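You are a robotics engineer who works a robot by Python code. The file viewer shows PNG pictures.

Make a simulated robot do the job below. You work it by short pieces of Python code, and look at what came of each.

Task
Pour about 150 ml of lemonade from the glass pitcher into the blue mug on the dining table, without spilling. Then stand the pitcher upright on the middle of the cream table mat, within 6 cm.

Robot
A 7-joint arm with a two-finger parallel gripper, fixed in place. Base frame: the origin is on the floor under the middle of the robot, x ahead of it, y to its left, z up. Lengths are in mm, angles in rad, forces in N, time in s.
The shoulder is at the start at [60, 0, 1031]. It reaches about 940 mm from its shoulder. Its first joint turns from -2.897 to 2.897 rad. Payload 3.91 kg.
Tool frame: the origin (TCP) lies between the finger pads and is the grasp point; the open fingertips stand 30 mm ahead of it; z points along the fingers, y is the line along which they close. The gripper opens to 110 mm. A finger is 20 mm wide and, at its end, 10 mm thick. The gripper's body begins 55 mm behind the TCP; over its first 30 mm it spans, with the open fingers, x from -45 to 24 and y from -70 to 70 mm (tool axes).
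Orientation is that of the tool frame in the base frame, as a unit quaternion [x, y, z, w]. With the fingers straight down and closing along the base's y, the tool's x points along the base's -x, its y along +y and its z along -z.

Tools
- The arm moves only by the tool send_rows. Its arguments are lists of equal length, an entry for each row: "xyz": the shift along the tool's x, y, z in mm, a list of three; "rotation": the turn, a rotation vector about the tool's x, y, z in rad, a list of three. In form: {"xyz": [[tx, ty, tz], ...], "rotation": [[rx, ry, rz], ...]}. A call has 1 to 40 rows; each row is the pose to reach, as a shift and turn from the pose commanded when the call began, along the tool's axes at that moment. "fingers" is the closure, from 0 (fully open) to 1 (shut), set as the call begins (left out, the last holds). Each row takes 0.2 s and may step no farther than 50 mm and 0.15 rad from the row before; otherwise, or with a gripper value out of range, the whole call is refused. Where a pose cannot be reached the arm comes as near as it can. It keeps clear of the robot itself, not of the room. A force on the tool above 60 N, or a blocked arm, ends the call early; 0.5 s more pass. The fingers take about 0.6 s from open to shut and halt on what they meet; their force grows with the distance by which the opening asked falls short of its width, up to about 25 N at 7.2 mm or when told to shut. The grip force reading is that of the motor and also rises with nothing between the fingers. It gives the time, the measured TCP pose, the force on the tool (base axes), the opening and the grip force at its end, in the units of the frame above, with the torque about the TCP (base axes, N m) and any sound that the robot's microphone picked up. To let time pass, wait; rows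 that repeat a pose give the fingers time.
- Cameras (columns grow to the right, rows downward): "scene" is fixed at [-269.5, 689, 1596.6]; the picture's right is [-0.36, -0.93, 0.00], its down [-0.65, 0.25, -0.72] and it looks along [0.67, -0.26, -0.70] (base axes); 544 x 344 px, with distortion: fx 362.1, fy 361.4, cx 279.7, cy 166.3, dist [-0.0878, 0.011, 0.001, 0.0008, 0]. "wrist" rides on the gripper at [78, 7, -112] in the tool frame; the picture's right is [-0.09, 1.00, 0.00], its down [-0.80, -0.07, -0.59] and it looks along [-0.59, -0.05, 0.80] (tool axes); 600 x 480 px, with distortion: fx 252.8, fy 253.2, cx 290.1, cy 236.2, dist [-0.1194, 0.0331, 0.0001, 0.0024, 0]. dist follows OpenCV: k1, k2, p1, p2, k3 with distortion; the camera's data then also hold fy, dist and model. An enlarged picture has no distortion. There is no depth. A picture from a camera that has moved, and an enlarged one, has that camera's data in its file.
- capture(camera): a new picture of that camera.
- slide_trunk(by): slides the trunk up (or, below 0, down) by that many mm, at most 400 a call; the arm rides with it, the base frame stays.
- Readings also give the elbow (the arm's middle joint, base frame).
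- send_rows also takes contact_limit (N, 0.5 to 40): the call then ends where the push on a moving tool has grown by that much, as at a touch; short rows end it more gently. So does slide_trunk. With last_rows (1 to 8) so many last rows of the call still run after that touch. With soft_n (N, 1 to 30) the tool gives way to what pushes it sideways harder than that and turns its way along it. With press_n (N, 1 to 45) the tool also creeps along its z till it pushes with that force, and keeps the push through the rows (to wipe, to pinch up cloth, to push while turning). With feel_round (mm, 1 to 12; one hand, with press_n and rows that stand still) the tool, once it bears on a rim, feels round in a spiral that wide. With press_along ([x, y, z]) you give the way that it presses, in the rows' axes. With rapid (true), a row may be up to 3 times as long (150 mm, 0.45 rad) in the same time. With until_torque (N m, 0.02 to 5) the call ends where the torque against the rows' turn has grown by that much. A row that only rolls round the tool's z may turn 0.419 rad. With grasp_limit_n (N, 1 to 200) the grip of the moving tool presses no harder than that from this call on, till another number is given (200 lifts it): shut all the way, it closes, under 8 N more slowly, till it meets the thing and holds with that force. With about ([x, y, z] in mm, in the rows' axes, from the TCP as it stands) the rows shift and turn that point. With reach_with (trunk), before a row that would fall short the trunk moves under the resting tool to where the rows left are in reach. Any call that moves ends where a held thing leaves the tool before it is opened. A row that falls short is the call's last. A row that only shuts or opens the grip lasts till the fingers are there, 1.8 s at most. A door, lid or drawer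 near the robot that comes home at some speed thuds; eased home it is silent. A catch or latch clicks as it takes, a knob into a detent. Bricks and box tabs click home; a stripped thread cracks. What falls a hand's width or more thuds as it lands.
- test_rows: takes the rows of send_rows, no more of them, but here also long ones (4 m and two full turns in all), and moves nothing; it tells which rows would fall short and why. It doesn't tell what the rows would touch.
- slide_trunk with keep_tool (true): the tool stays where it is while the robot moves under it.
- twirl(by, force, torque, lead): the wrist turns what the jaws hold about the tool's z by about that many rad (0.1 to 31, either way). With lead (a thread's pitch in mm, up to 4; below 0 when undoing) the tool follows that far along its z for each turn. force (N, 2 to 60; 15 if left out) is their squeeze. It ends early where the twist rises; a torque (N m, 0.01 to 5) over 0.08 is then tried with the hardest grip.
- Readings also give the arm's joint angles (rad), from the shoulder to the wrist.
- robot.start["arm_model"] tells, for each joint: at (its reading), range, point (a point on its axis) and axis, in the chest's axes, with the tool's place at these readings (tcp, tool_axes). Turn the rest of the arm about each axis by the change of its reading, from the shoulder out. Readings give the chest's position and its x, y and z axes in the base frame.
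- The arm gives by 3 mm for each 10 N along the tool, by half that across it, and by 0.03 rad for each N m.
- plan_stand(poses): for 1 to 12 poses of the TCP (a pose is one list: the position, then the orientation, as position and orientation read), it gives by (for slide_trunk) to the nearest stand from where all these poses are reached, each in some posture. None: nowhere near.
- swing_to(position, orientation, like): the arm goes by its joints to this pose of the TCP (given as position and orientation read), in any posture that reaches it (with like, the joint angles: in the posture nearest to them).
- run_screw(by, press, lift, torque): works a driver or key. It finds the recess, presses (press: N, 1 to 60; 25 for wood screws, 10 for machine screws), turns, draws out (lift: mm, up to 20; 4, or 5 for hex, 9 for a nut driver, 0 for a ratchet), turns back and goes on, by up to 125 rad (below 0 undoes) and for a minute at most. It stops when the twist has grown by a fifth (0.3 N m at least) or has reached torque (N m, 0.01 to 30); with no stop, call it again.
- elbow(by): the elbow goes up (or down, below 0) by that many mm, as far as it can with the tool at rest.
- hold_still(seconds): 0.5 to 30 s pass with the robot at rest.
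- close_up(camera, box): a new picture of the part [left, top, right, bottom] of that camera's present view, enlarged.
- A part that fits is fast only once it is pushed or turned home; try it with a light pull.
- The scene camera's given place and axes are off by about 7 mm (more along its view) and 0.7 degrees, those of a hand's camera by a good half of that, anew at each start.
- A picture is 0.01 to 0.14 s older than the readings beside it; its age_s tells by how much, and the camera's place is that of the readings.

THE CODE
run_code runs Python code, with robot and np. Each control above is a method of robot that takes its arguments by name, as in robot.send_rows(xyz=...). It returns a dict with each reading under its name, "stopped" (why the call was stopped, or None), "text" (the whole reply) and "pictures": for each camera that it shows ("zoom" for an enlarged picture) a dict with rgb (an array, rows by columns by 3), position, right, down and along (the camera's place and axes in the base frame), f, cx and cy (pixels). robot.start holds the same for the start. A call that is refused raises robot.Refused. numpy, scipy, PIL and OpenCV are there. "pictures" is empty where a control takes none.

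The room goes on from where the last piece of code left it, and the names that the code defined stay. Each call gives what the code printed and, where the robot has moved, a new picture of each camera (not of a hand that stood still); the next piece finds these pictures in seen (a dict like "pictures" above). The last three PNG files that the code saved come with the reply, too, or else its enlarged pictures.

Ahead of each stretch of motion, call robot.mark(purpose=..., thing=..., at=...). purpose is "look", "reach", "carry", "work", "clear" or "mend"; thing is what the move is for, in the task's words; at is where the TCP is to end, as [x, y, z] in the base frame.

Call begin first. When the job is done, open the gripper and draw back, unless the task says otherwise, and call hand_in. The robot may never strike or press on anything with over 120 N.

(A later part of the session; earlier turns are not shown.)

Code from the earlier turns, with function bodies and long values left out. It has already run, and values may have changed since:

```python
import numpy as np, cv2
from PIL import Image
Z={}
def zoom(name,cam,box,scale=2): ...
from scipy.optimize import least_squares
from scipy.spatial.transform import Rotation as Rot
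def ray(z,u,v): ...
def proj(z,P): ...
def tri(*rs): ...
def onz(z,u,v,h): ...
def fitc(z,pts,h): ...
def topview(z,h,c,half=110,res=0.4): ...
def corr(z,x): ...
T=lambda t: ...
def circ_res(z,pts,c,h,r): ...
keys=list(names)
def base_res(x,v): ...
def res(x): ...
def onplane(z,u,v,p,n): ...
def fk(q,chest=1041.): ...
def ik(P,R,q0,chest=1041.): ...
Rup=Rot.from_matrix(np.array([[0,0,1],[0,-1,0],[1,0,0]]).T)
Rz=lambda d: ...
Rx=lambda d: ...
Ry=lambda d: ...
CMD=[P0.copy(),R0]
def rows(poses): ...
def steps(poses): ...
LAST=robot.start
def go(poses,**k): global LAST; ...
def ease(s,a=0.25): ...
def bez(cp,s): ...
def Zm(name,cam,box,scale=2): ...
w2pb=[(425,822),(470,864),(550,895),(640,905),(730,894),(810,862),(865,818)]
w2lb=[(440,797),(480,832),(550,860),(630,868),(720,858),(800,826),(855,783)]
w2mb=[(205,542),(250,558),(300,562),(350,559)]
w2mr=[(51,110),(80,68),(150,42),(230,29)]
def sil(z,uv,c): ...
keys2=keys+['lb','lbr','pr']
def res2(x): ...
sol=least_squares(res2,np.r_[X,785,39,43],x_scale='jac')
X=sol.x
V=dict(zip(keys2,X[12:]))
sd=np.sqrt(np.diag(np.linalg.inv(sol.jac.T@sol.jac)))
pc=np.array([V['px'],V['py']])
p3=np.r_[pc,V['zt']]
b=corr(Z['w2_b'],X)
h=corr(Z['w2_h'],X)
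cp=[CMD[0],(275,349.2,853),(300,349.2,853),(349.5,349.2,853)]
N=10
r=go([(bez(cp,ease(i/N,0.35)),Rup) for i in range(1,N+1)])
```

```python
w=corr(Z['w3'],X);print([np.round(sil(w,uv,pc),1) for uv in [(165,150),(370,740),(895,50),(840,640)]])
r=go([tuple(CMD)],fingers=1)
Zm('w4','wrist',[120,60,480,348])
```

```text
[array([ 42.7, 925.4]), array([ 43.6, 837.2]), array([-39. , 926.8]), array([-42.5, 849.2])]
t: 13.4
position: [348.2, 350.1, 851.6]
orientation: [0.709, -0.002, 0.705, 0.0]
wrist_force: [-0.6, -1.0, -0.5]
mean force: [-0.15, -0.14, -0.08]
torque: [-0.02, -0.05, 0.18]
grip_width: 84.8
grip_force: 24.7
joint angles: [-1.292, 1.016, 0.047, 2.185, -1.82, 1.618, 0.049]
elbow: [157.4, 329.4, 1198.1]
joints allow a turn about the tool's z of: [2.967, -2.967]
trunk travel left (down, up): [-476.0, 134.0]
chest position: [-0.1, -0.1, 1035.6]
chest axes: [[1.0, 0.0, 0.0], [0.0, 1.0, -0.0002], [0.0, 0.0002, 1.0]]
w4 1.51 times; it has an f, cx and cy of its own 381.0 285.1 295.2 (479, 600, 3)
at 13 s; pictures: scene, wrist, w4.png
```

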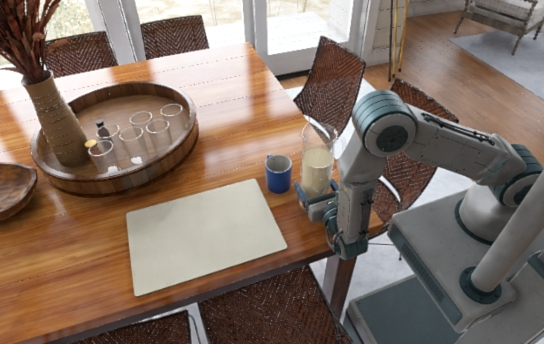

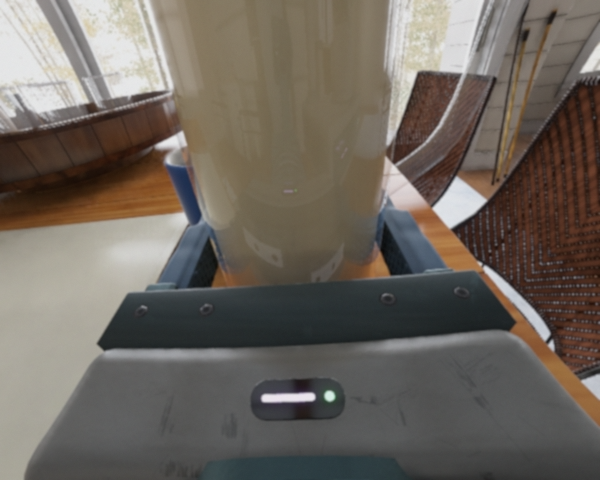

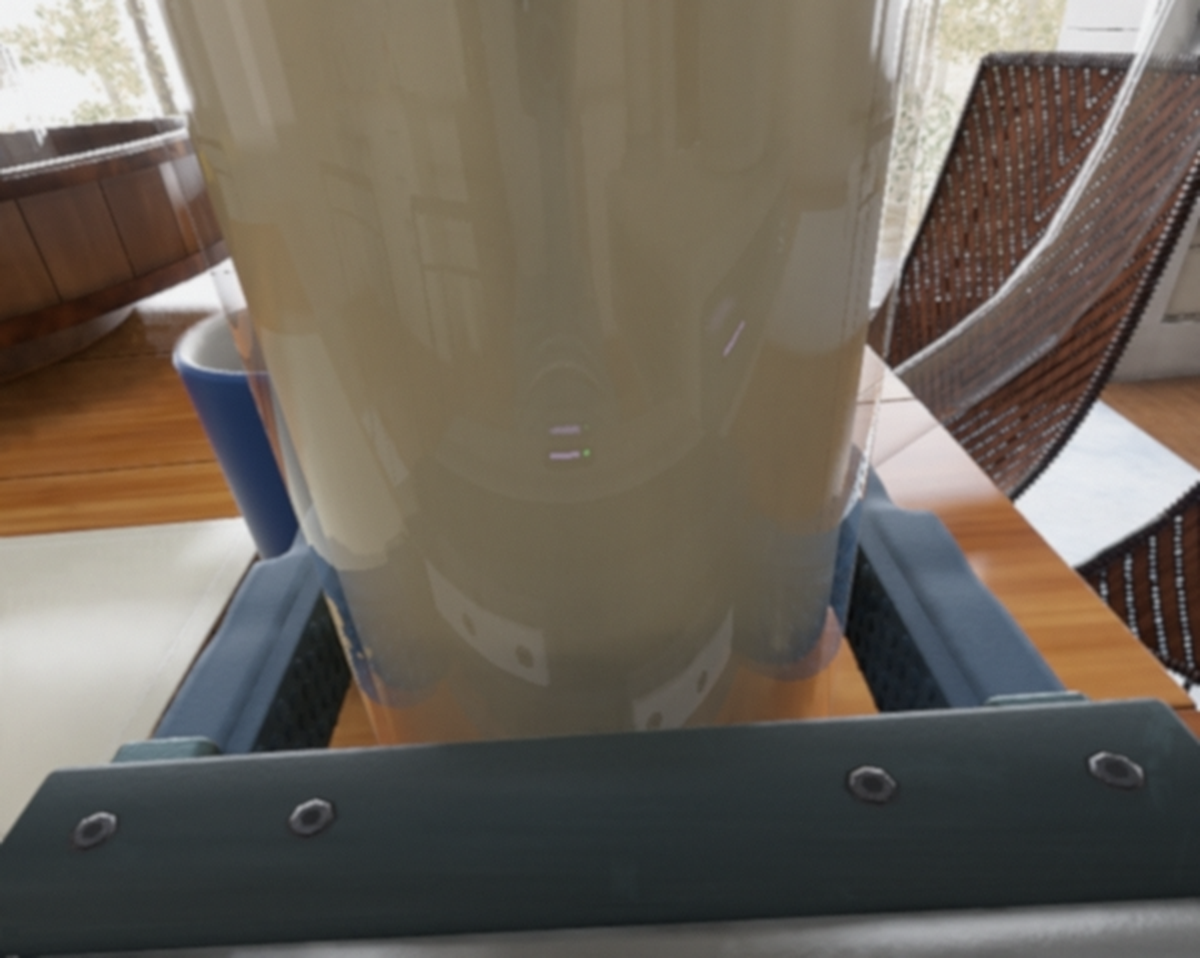

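```python
def meas(r=None):
    r=r or LAST;return np.array(r['position']),Rot.from_quat(r['orientation'])
Pg,Rg=meas()
B_t=Rg.inv().apply(p3-Pg);R_t=Rg.inv()   # pitcher frame in tool
robot.mark(purpose='carry',thing='glass pitcher',at=[352,342,905])
cp=[CMD[0],CMD[0]+[0,0,30],(352,342,905)]
N=8
r=go([(bez(cp,ease(i/N,0.5)),Rup) for i in range(1,N+1)])
r=robot.hold_still(seconds=3);LAST=r;print(r['text'])
Zm('w5','wrist',[120,60,480,348]);Zm('s5','scene',[255,90,385,220])
```

```text
t: 15.1
position: [351.7, 341.4, 903.5]
orientation: [0.708, 0.0, 0.706, 0.001]
wrist_force: [0.2, -0.1, -14.2]
torque: [0.03, -0.02, 0.01]
grip_width: 84.8
grip_force: 24.4
joint angles: [-1.285, 0.864, 0.042, 2.272, -1.827, 1.597, -0.014]
elbow: [146.2, 301.9, 1251.2]
joints allow a turn about the tool's z of: [3.142, -2.967]
trunk travel left (down, up): [-476.0, 134.0]
chest position: [0.9, 0.8, 1037.4]
chest axes: [[1.0, 0.0, -0.0006], [0.0, 1.0, -0.0006], [0.0006, 0.0006, 1.0]]
t: 18.1
position: [351.8, 341.5, 903.3]
orientation: [0.708, 0.0, 0.706, 0.002]
wrist_force: [0.4, -0.2, -16.6]
mean force: [-0.05, 0.19, -15.21]
torque: [0.0, 0.02, 0.0]
grip_width: 84.8
grip_force: 24.8
joint angles: [-1.285, 0.864, 0.042, 2.272, -1.827, 1.599, -0.014]
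elbow: [146.2, 301.9, 1251.2]
trunk travel left (down, up): [-476.0, 134.0]
chest position: [0.9, 1.1, 1037.4]
chest axes: [[1.0, 0.0, -0.0006], [0.0, 1.0, -0.0009], [0.0006, 0.0009, 1.0]]
w5 1.51 times; it has an f, cx and cy of its own 381.0 285.1 295.2 (479, 600, 3)
s5 2.62 times; it has an f, cx and cy of its own 950.5 164.8 203.1 (346, 544, 3)
at 18 s; pictures: scene, wrist, w5.png, s5.png
```

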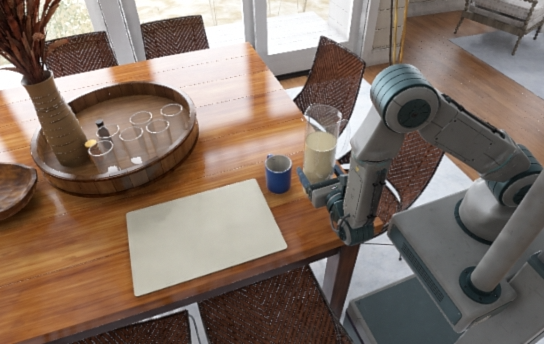

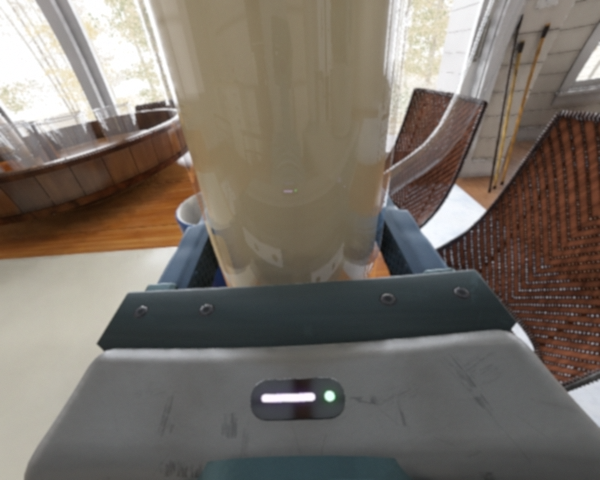

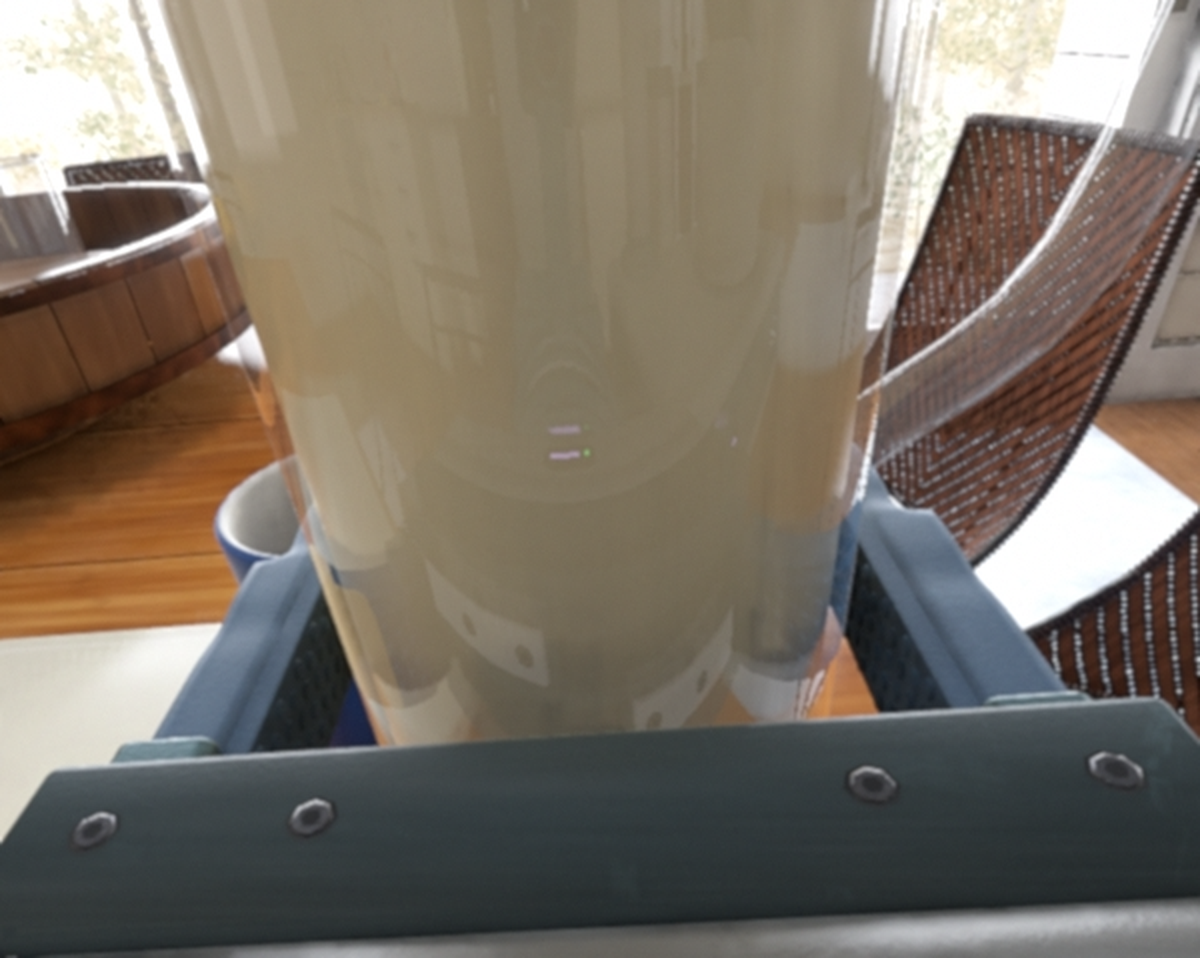

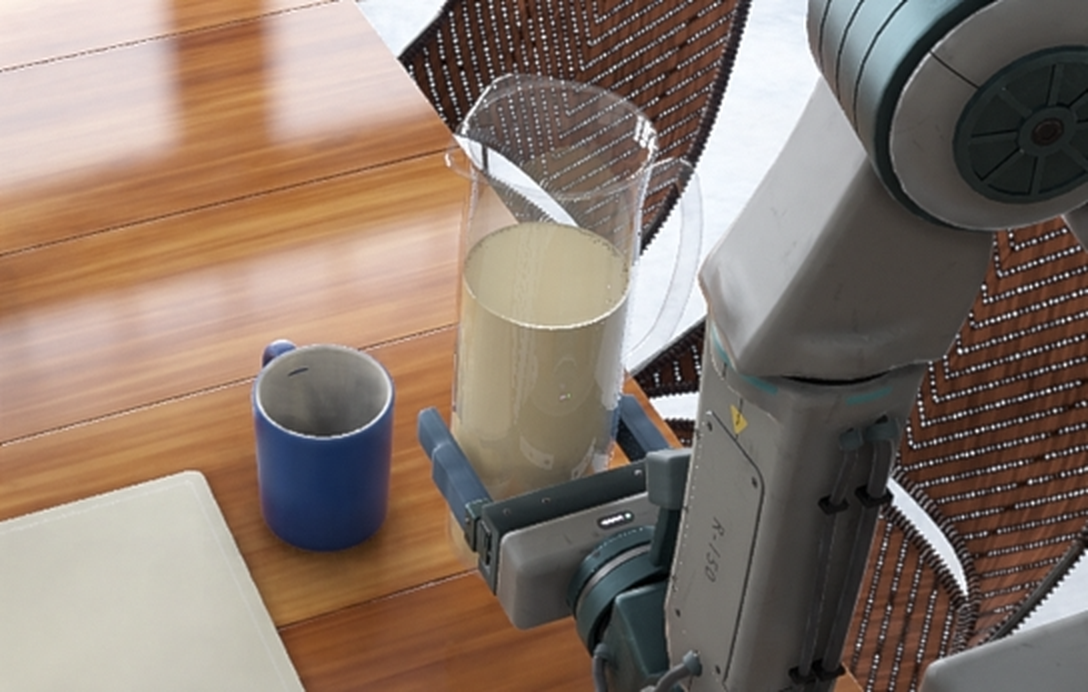

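```python
MUG=np.array([V['ux'],V['uy']]);PSI=15
DIR=Rz(PSI).apply([0,1,0])
LIP_t=B_t+R_t.apply([0,55,263.5])
def pour_pose(th,back=12):
    R=Rz(PSI)*Rx(-th)*Rup
    l=R.apply(LIP_t)
    P=np.r_[MUG-back*DIR[:2],892]-l
    P[2]=870+4*np.logaddexp(0,(P[2]-870)/4)
    return P,R
for th in (50,56,60,63,67,70,72):
    P,R=pour_pose(th);print(th,P,P+R.apply(LIP_t))
aa=np.linspace(0,2*np.pi,36,endpoint=False)
PP=np.array([B_t+R_t.apply([43*np.cos(a),43*np.sin(a),h]) for a in aa for h in np.linspace(0,264,34)]+[LIP_t])
HP2=np.array([(x,y,z) for x in(-10,10) for y in (-58,58) for z in (30,0,-30)]+[(x,y,z) for x in(-45,24) for y in (-70,0,70) for z in (-55,-110)],float)
def clear(p,r):
    out=[]
    for pts in (PP,HP2):
        w=p+r.apply(pts)
        dr=np.maximum(np.linalg.norm(w[:,:2]-MUG,axis=1)-40,0)
        out+=[np.hypot(dr,np.maximum(w[:,2]-874,0)).min(),w[:,2].min()-777.5]
    wr=p+r.apply([0,0,-205]);out.append(np.linalg.norm(np.maximum(wr-[169,215,872],0)))
    return np.round(out)
Pe,Re=pour_pose(48)
cp=[CMD[0],(385,312,950),(485,240,935),Pe]
N=28;path=[]
for i in range(1,N+1):
    s=i/N
    path.append((bez(cp,ease(s,0.3)),Rz(PSI*ease((s-0.3)/0.7,0.4))*Rx(-48*ease((s-0.15)/0.85,0.35))*Rup))
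for p,r in path[::2]+[pour_pose(t) for t in (56,63,70,73)]:print(p,clear(p,r))
print([a.max() for a in steps(path)])
print(robot.test_rows(**rows(path+[pour_pose(t) for t in (52,56,60,63,67,70,73)]))['text'])
```

```text
50 [504.23 233.37 870.  ] [457.68 407.3  949.58]
56 [506.12 226.29 870.  ] [457.68 407.3  930.32]
60 [507.1  222.67 870.01] [457.68 407.3  917.11]
63 [507.67 220.54 870.09] [457.68 407.3  907.13]
67 [508.21 218.5  872.11] [457.68 407.3  895.57]
70 [508.46 217.57 879.22] [457.68 407.3  892.42]
72 [508.55 217.24 885.74] [457.68 407.3  892.08]
[352.06 341.95 905.08] [ 44.  53.  41.  83. 131.]
[353.54 340.61 906.99] [ 44.  55.  41.  84. 130.]
[358.92 335.92 912.72] [ 43.  61.  42.  90. 128.]
[370.05 326.7  920.78] [ 42.  68.  44.  97. 122.]
[386.12 314.02 927.41] [ 45.  73.  45. 101. 114.]
[404.34 300.21 930.59] [ 53.  73.  46.  98. 107.]
[423.53 286.16 930.23] [ 65.  70.  50.  92. 101.]
[442.73 272.58 926.41] [76. 64. 59. 82. 99.]
[461.01 260.17 919.18] [ 84.  56.  69.  70. 103.]
[477.42 249.63 908.61] [ 86.  46.  76.  55. 112.]
[490.81 241.76 895.01] [ 80.  33.  83.  38. 123.]
[499.11 237.65 881.58] [ 68.  21.  91.  23. 131.]
[502.59 236.38 872.91] [ 58.  14.  95.  14. 135.]
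[503.45 236.17 870.12] [ 55.  12.  96.  10. 136.]
[506.12 226.29 870.  ] [ 43.  16. 111.   9. 139.]
[507.67 220.54 870.09] [ 29.  21. 122.  10. 141.]
[508.46 217.57 879.22] [ 18.  37. 131.  21. 142.]
[508.57 217.16 889.13] [ 18.  50. 134.  32. 143.]
[np.float64(11.959067316753789), np.float64(0.05854992998819028)]
every row is in reach
at 18 s; pictures: scene, wrist
```

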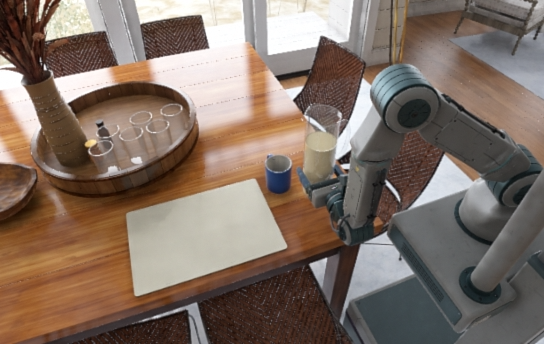

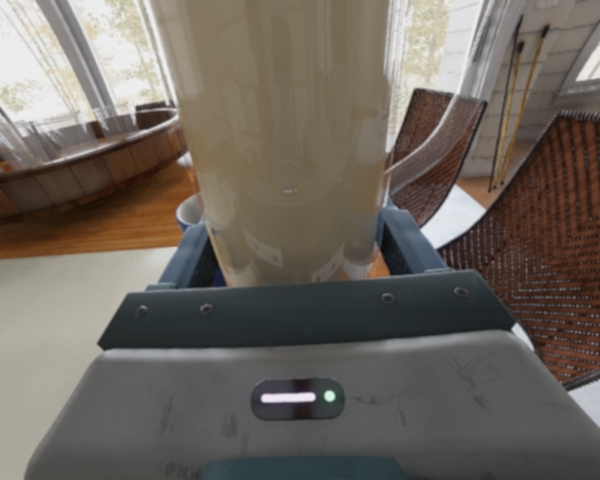

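```python
OFF=np.zeros(3)
def pour_pose(th,back=12):
    R=Rz(PSI)*Rx(-th)*Rup
    P=np.r_[MUG-back*DIR[:2],893]-R.apply(LIP_t)
    fl=872+1.2*max(0,58-th)
    P[2]=fl+4*np.logaddexp(0,(P[2]-fl)/4)
    return P+OFF,R
Pe,Re=pour_pose(48)
cp=[CMD[0],(385,312,948),(485,240,938),Pe]
N=28;path=[]
for i in range(1,N+1):
    s=i/N
    path.append((bez(cp,ease(s,0.3)),Rz(PSI*ease((s-0.3)/0.7,0.4))*Rx(-48*ease((s-0.15)/0.85,0.35))*Rup))
robot.mark(purpose='carry',thing='glass pitcher to the blue mug',at=Pe.tolist())
r=go(path);TH=48
def overlay(name,box,scale=2):
    z=Zm(name,'scene',box,scale);c=corr(z,X);im=np.array(Image.open(name+'.png'))
    P,R=meas()
    pts=[B_t+R_t.apply([43.6*np.cos(a),43.6*np.sin(a),263.5]) for a in aa]+[B_t+R_t.apply([42.6*np.cos(a),42.6*np.sin(a),2]) for a in aa]+[LIP_t]
    for u,v in proj(c,P+R.apply(pts)):cv2.circle(im,(int(round(u)),int(round(v))),2,(255,0,0),-1)
    Image.fromarray(im).save(name+'.png')
    ax=(R*R_t).apply([0,0,1]);print('tilt',np.degrees(np.arccos(ax[2])),'lip',P+R.apply(LIP_t))
Zm('w6','wrist',[120,60,480,348]);overlay('s6',[255,110,380,200])
```

```text
t: 24.6
position: [502.8, 237.4, 882.3]
orientation: [0.605, 0.37, 0.676, 0.201]
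wrist_force: [0.4, -0.3, -15.3]
torque: [-0.31, -0.1, 0.02]
grip_width: 84.8
grip_force: 25.4
joint angles: [-1.054, 0.991, -0.412, 2.386, -2.621, 1.559, -0.447]
elbow: [240.0, 286.5, 1211.2]
joints allow a turn about the tool's z of: [4.014, -3.665]
trunk travel left (down, up): [-476.0, 134.0]
chest position: [1.0, 0.8, 1037.4]
chest axes: [[1.0, 0.0, -0.0008], [0.0, 1.0, -0.0006], [0.0008, 0.0006, 1.0]]
w6 1.51 times; it has an f, cx and cy of its own 381.0 285.1 295.2 (479, 600, 3)
s6 3.80 times; it has an f, cx and cy of its own 1376.6 126.6 216.4 (346, 544, 3)
tilt 48.16871121060034 lip [457.78 408.76 968.09]
at 25 s; pictures: scene, wrist, w6.png, s6.png
```

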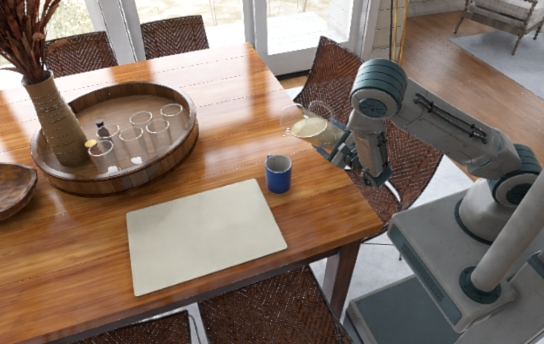

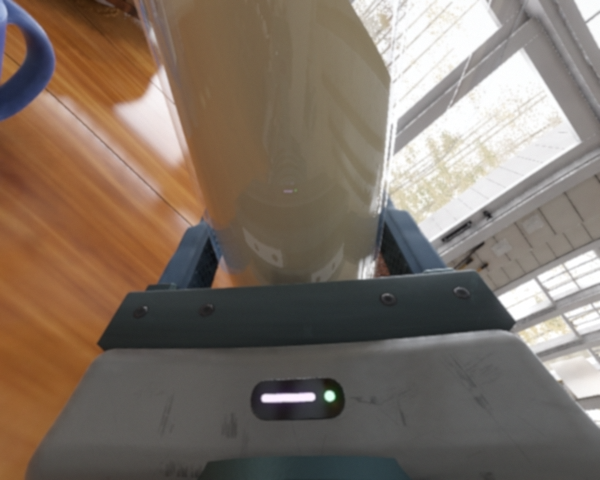

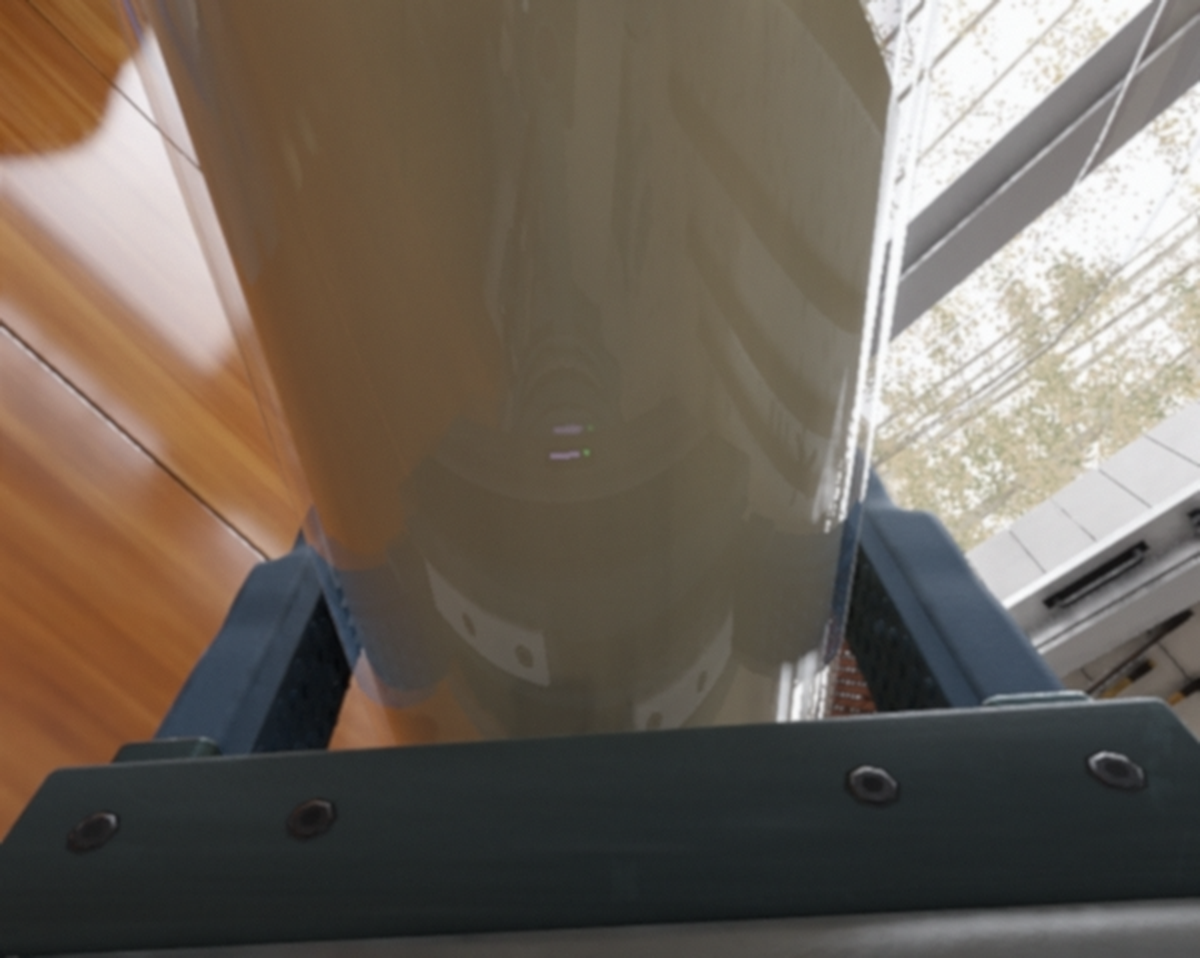

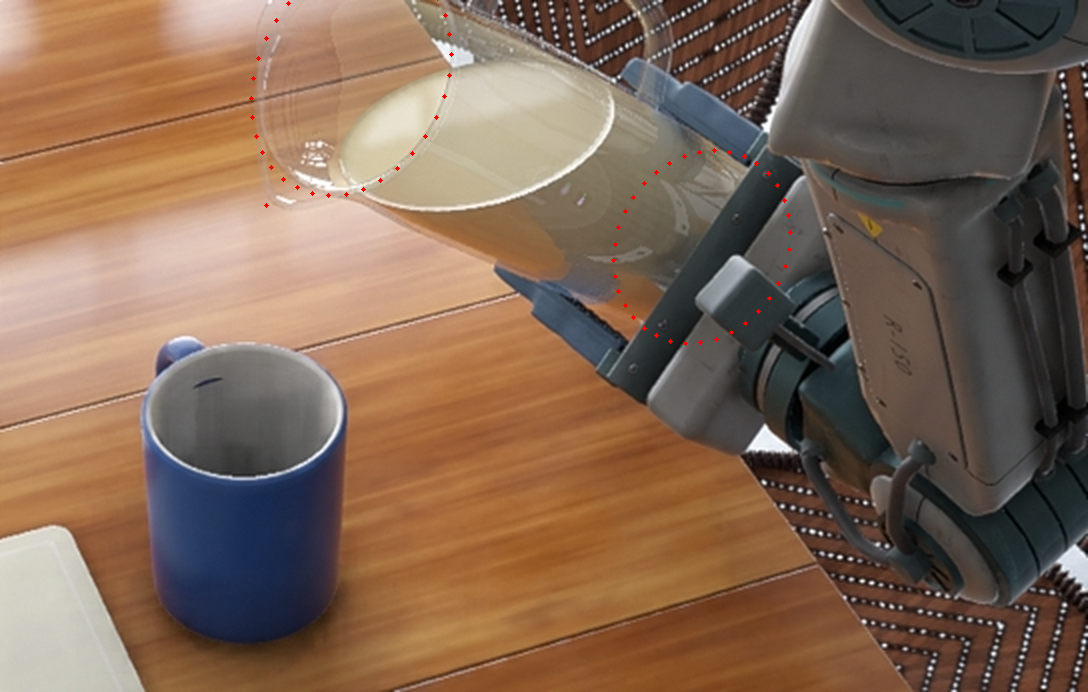

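```python
robot.mark(purpose='work',thing='pour lemonade from the glass pitcher into the blue mug',at=pour_pose(69)[0].tolist())
def tilt(th,N,a=0.35):
    global TH
    r=go([pour_pose(TH+(th-TH)*ease(i/N,a)) for i in range(1,N+1)]);TH=th;return r
r=tilt(57,12)
overlay('s7',[255,115,370,188])
```

```text
t: 27.1
position: [505.3, 225.5, 872.9]
orientation: [0.573, 0.416, 0.659, 0.252]
wrist_force: [0.5, 0.5, -15.1]
torque: [-0.33, -0.05, -0.02]
grip_width: 84.8
grip_force: 25.2
joint angles: [-1.072, 1.047, -0.456, 2.382, -2.621, 1.571, -0.538]
elbow: [239.6, 298.8, 1191.3]
joints allow a turn about the tool's z of: [4.014, -3.316]
trunk travel left (down, up): [-476.0, 134.0]
chest position: [1.1, 0.8, 1037.4]
chest axes: [[1.0, 0.0, -0.0009], [0.0, 1.0, -0.0006], [0.0009, 0.0006, 1.0]]
s7 4.69 times; it has an f, cx and cy of its own 1699.1 116.7 243.2 (346, 544, 3)
tilt 57.06758023742251 lip [456.64 407.42 930.25]
at 27 s; pictures: scene, wrist, s7.png
```

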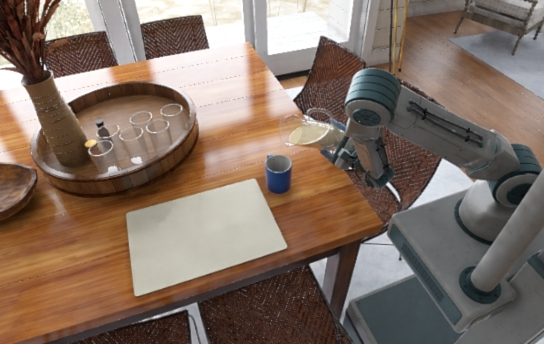

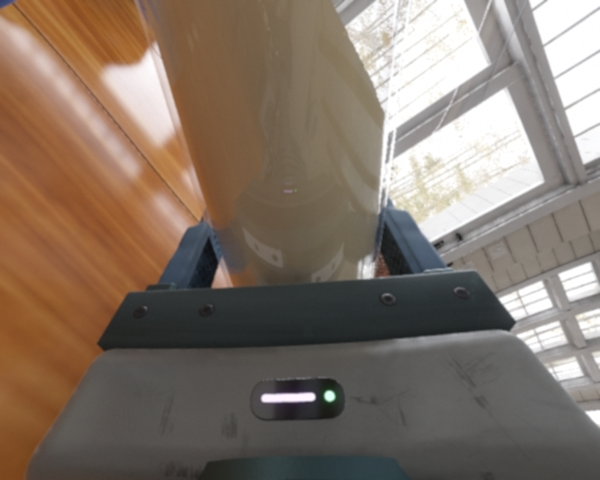

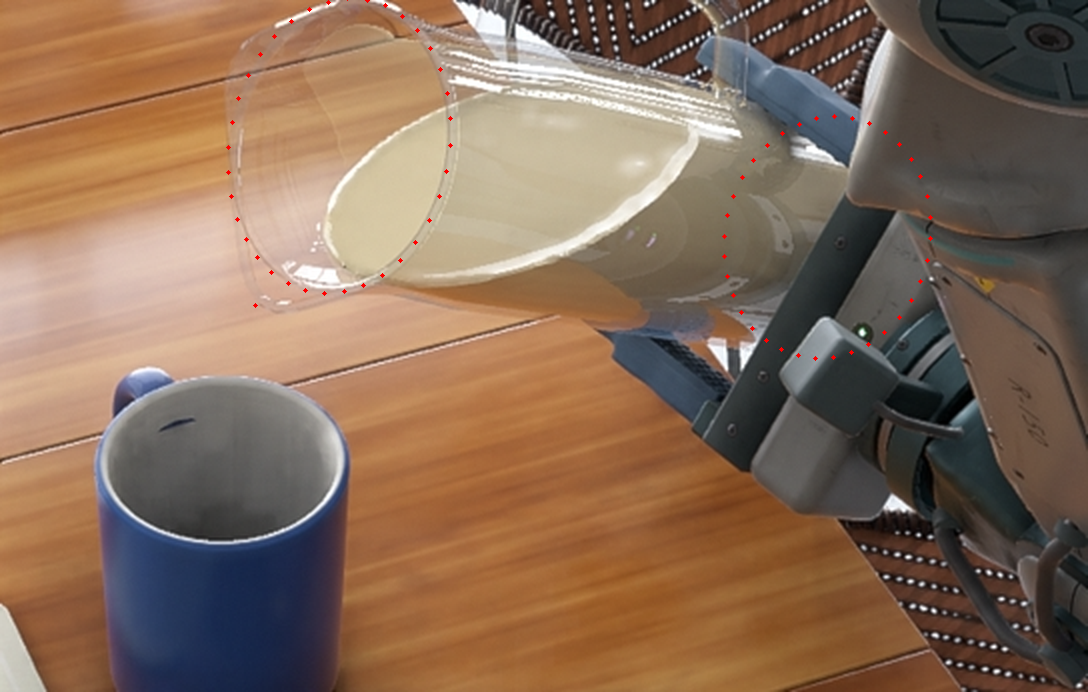

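```python
N=20
r=go([pour_pose(57+10*ease(i/N,0.25),12-5*ease(min(1,2*i/N),0.3)) for i in range(1,N+1)]);TH=67;BACK=7
def tilt(th,N,a=0.35):
    global TH
    r=go([pour_pose(TH+(th-TH)*ease(i/N,a),BACK) for i in range(1,N+1)]);TH=th;return r
overlay('s8',[255,122,360,188])
```

```text
t: 31.9
position: [505.9, 222.8, 872.8]
orientation: [0.533, 0.465, 0.636, 0.309]
wrist_force: [0.2, 0.0, -14.5]
torque: [-0.42, -0.11, -0.01]
grip_width: 84.8
grip_force: 25.6
joint angles: [-1.115, 1.072, -0.504, 2.384, -2.611, 1.552, -0.667]
elbow: [230.1, 304.2, 1186.2]
joints allow a turn about the tool's z of: [4.189, -3.142]
trunk travel left (down, up): [-476.0, 134.0]
chest position: [1.1, 0.9, 1037.4]
chest axes: [[1.0, 0.0, -0.0009], [0.0, 1.0, -0.0007], [0.0009, 0.0007, 1.0]]
s8 5.16 times; it has an f, cx and cy of its own 1867.7 127.6 231.7 (346, 544, 3)
tilt 67.1767522867113 lip [454.74 411.44 896.21]
at 32 s; pictures: scene, wrist, s8.png
```

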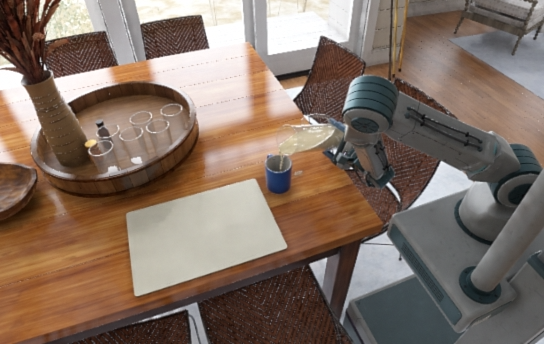

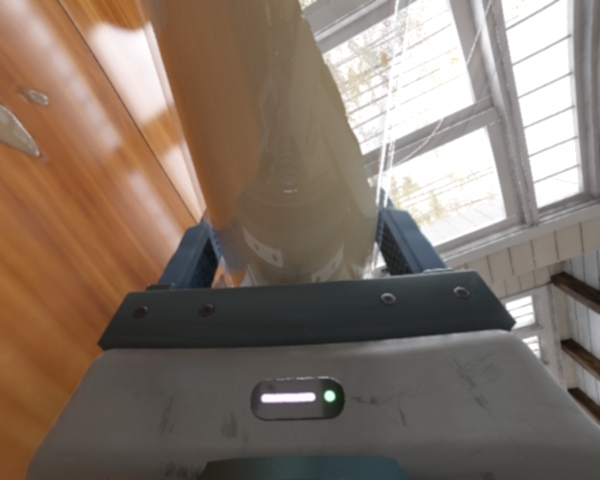

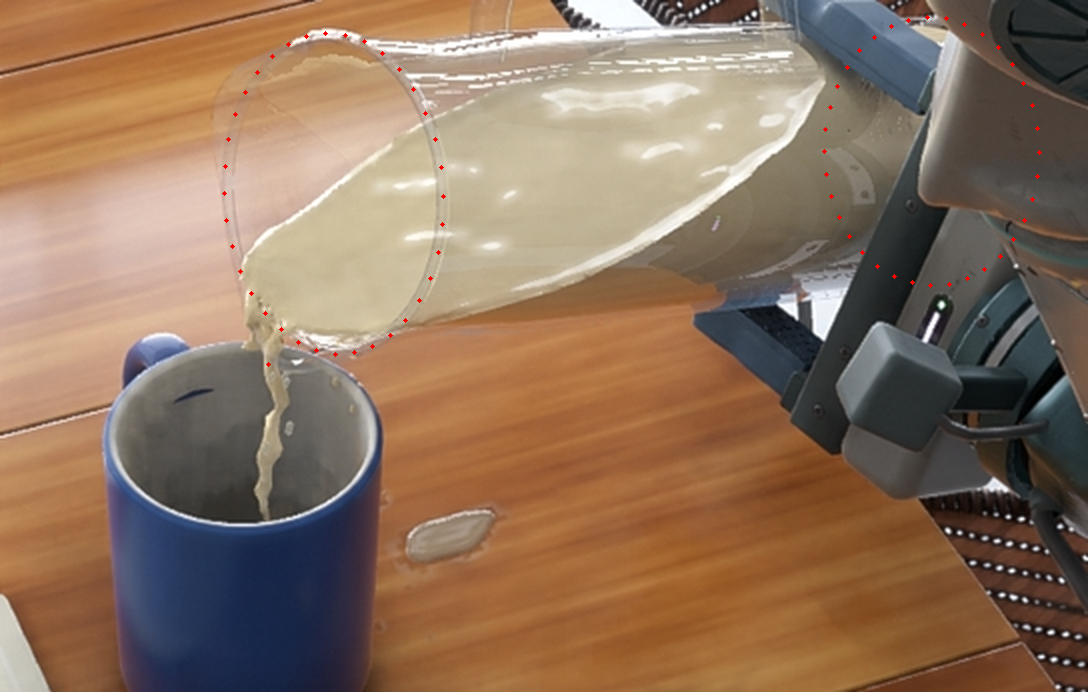

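```python
def pour_pose2(th,back):
    R=Rz(PSI)*Rx(-th)*Rup
    P=np.r_[MUG-back*DIR[:2],887.5]-R.apply(LIP_t)
    fl=872+1.2*max(0,58-th)
    P[2]=fl+2*np.logaddexp(0,(P[2]-fl)/2)
    return P+[1.5,0,0],R
BACK=-8;N=9
r=go([pour_pose2(67+4.8*(1-(1-i/N)**1.7),7+(BACK-7)*ease(min(1,i/5),0.3)) for i in range(1,N+1)]);TH=71.8
t_r=r['t'];gap=t_r-31.9-0.2*N
az0=np.arctan2(MUG[1]-689,MUG[0]+269.5);HS=np.arange(862,806,-0.5);AZ=az0+np.radians(np.arange(-24,25,4))
WP=np.array([[[MUG[0]+35.3*np.cos(a),MUG[1]+35.3*np.sin(a),h] for h in HS] for a in AZ])
def prof(z):
    c=corr({**z,'cam':'s','scale':1},X);uv=proj(c,WP.reshape(-1,3)).reshape(len(AZ),len(HS),2).astype(np.float32)
    im=cv2.remap(z['rgb'],uv[...,0],uv[...,1],cv2.INTER_LINEAR).astype(float);return im[...,0]-im[...,2]
THR=np.median(prof(Z['s8'])[:,20:85])+14
def level(z):
    y=prof(z)>THR;y=y[:,:-3]&y[:,1:-2]&y[:,2:-1]&y[:,3:]
    return float(np.percentile([HS[np.argmax(k)] if k.any() else 800 for k in y],35))
shots=[]
def look():
    z=robot.close_up(camera='scene',box=[255,122,360,188])['pictures']['zoom'];shots.append(z);return level(z)
def cut():
    global TH
    N=16;r=go([pour_pose2(TH+(42-TH)*ease((i+1)/(N+1),0.2),BACK) for i in range(1,N+1)]);TH=42
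L=look();print('gap',gap,'thr',THR,'level',L)
if gap>2.2:
    t=t_r
    while L<820.5 and t-t_r<5:
        t=robot.send_rows(xyz=[[0,0,0]],rotation=[[0,0,0]])['t'];L=look();print(t,L)
    cut();print(look())
for i,k in enumerate(sorted(set([0,max(0,len(shots)-2),len(shots)-1]))):
    Image.fromarray(shots[k]['rgb']).resize((1088,692),Image.LANCZOS).save(f'p{i}.png')
```

```text
t: 37.2
position: [503.3, 237.0, 878.8]
orientation: [0.515, 0.485, 0.622, 0.336]
wrist_force: [0.3, -0.1, -14.0]
torque: [-0.39, -0.08, 0.0]
grip_width: 84.7
grip_force: 25.0
joint angles: [-1.162, 1.051, -0.518, 2.377, -2.585, 1.504, -0.759]
elbow: [215.4, 308.8, 1189.7]
joints allow a turn about the tool's z of: [4.363, -3.316]
trunk travel left (down, up): [-476.0, 134.0]
chest position: [1.0, 0.8, 1037.4]
chest axes: [[1.0, 0.0, -0.0008], [0.0, 1.0, -0.0006], [0.0008, 0.0006, 1.0]]
gap 3.5000000000000044 thr 22.0 level 862.0
t: 40.7
position: [496.4, 267.1, 890.1]
orientation: [0.622, 0.337, 0.687, 0.166]
wrist_force: [1.1, 0.1, -13.7]
torque: [-0.19, -0.02, -0.02]
grip_width: 84.7
grip_force: 24.6
joint angles: [-1.077, 0.951, -0.356, 2.356, -2.564, 1.518, -0.421]
elbow: [229.0, 283.8, 1222.8]
joints allow a turn about the tool's z of: [4.014, -3.84]
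trunk travel left (down, up): [-476.0, 134.0]
chest position: [1.1, 0.9, 1037.4]
chest axes: [[1.0, 0.0, -0.0009], [0.0, 1.0, -0.0007], [0.0009, 0.0007, 1.0]]
814.5
at 41 s; pictures: scene, wrist, p0.png, p1.png
```

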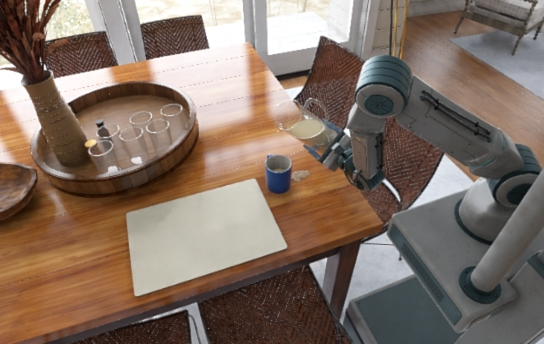

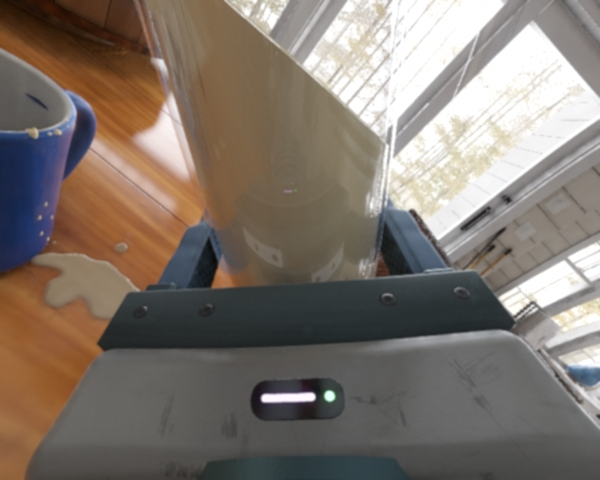

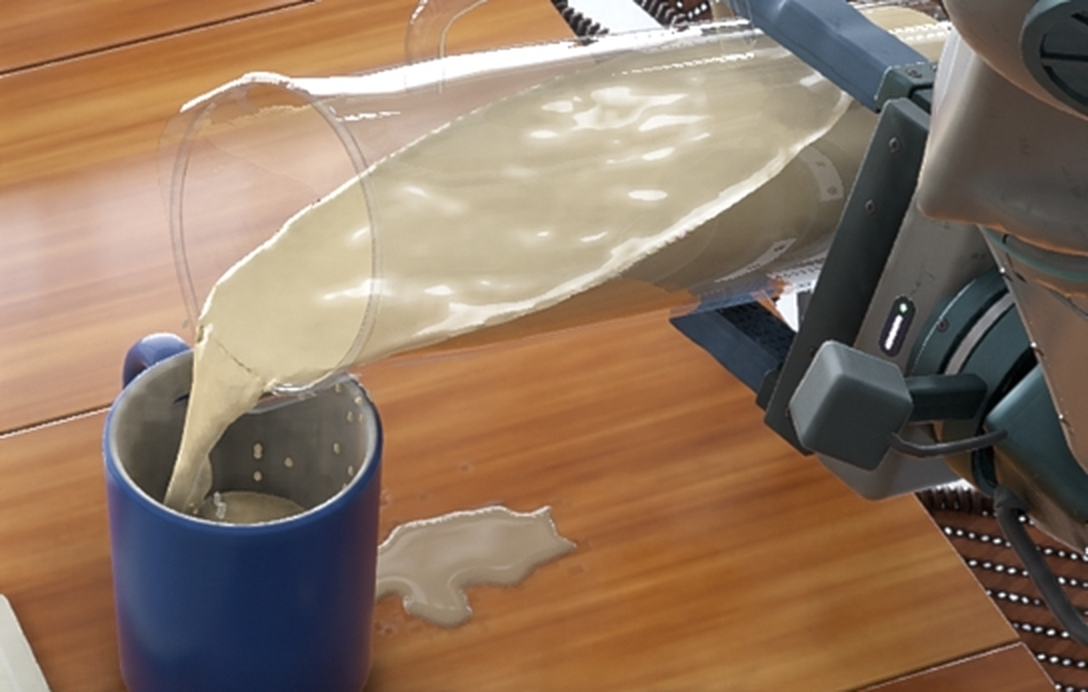

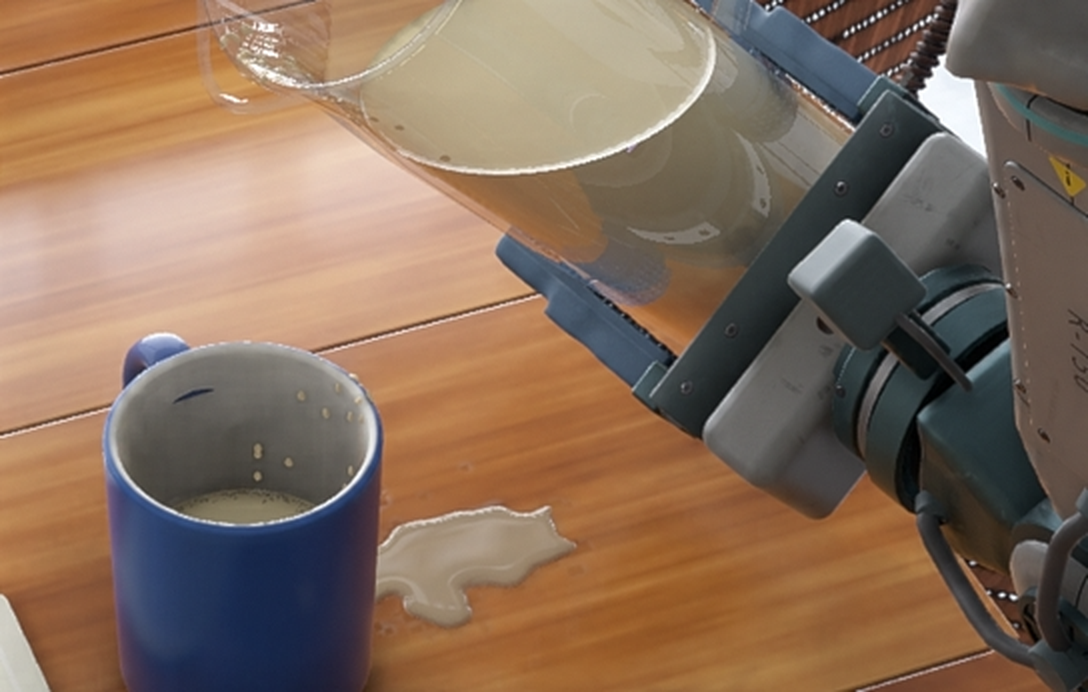

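```python
r=robot.hold_still(seconds=5);LAST=r;print(r['text'])
Zm('s9m','scene',[255,148,319,189]);Zm('s9p','scene',[268,95,358,152]);Zm('w9','wrist',[150,0,420,216])
```

```text
t: 46.5
position: [496.3, 267.1, 890.3]
orientation: [0.622, 0.337, 0.687, 0.166]
wrist_force: [0.2, -0.8, -14.9]
mean force: [-0.16, -0.05, -13.94]
torque: [-0.21, -0.04, 0.02]
grip_width: 84.7
grip_force: 24.7
joint angles: [-1.079, 0.949, -0.356, 2.356, -2.564, 1.518, -0.421]
elbow: [229.0, 283.8, 1222.8]
trunk travel left (down, up): [-476.0, 134.0]
chest position: [1.1, 0.9, 1037.4]
chest axes: [[1.0, 0.0, -0.0008], [0.0, 1.0, -0.0007], [0.0008, 0.0007, 1.0]]
s9m 8.41 times; it has an f, cx and cy of its own 3043.7 210.7 153.9 (346, 544, 3)
s9p 5.99 times; it has an f, cx and cy of its own 2167.3 71.3 431.1 (346, 544, 3)
w9 1.96 times; it has an f, cx and cy of its own 495.9 314.3 518.3 (479, 600, 3)
at 47 s; pictures: scene, wrist, s9m.png, s9p.png, w9.png
```

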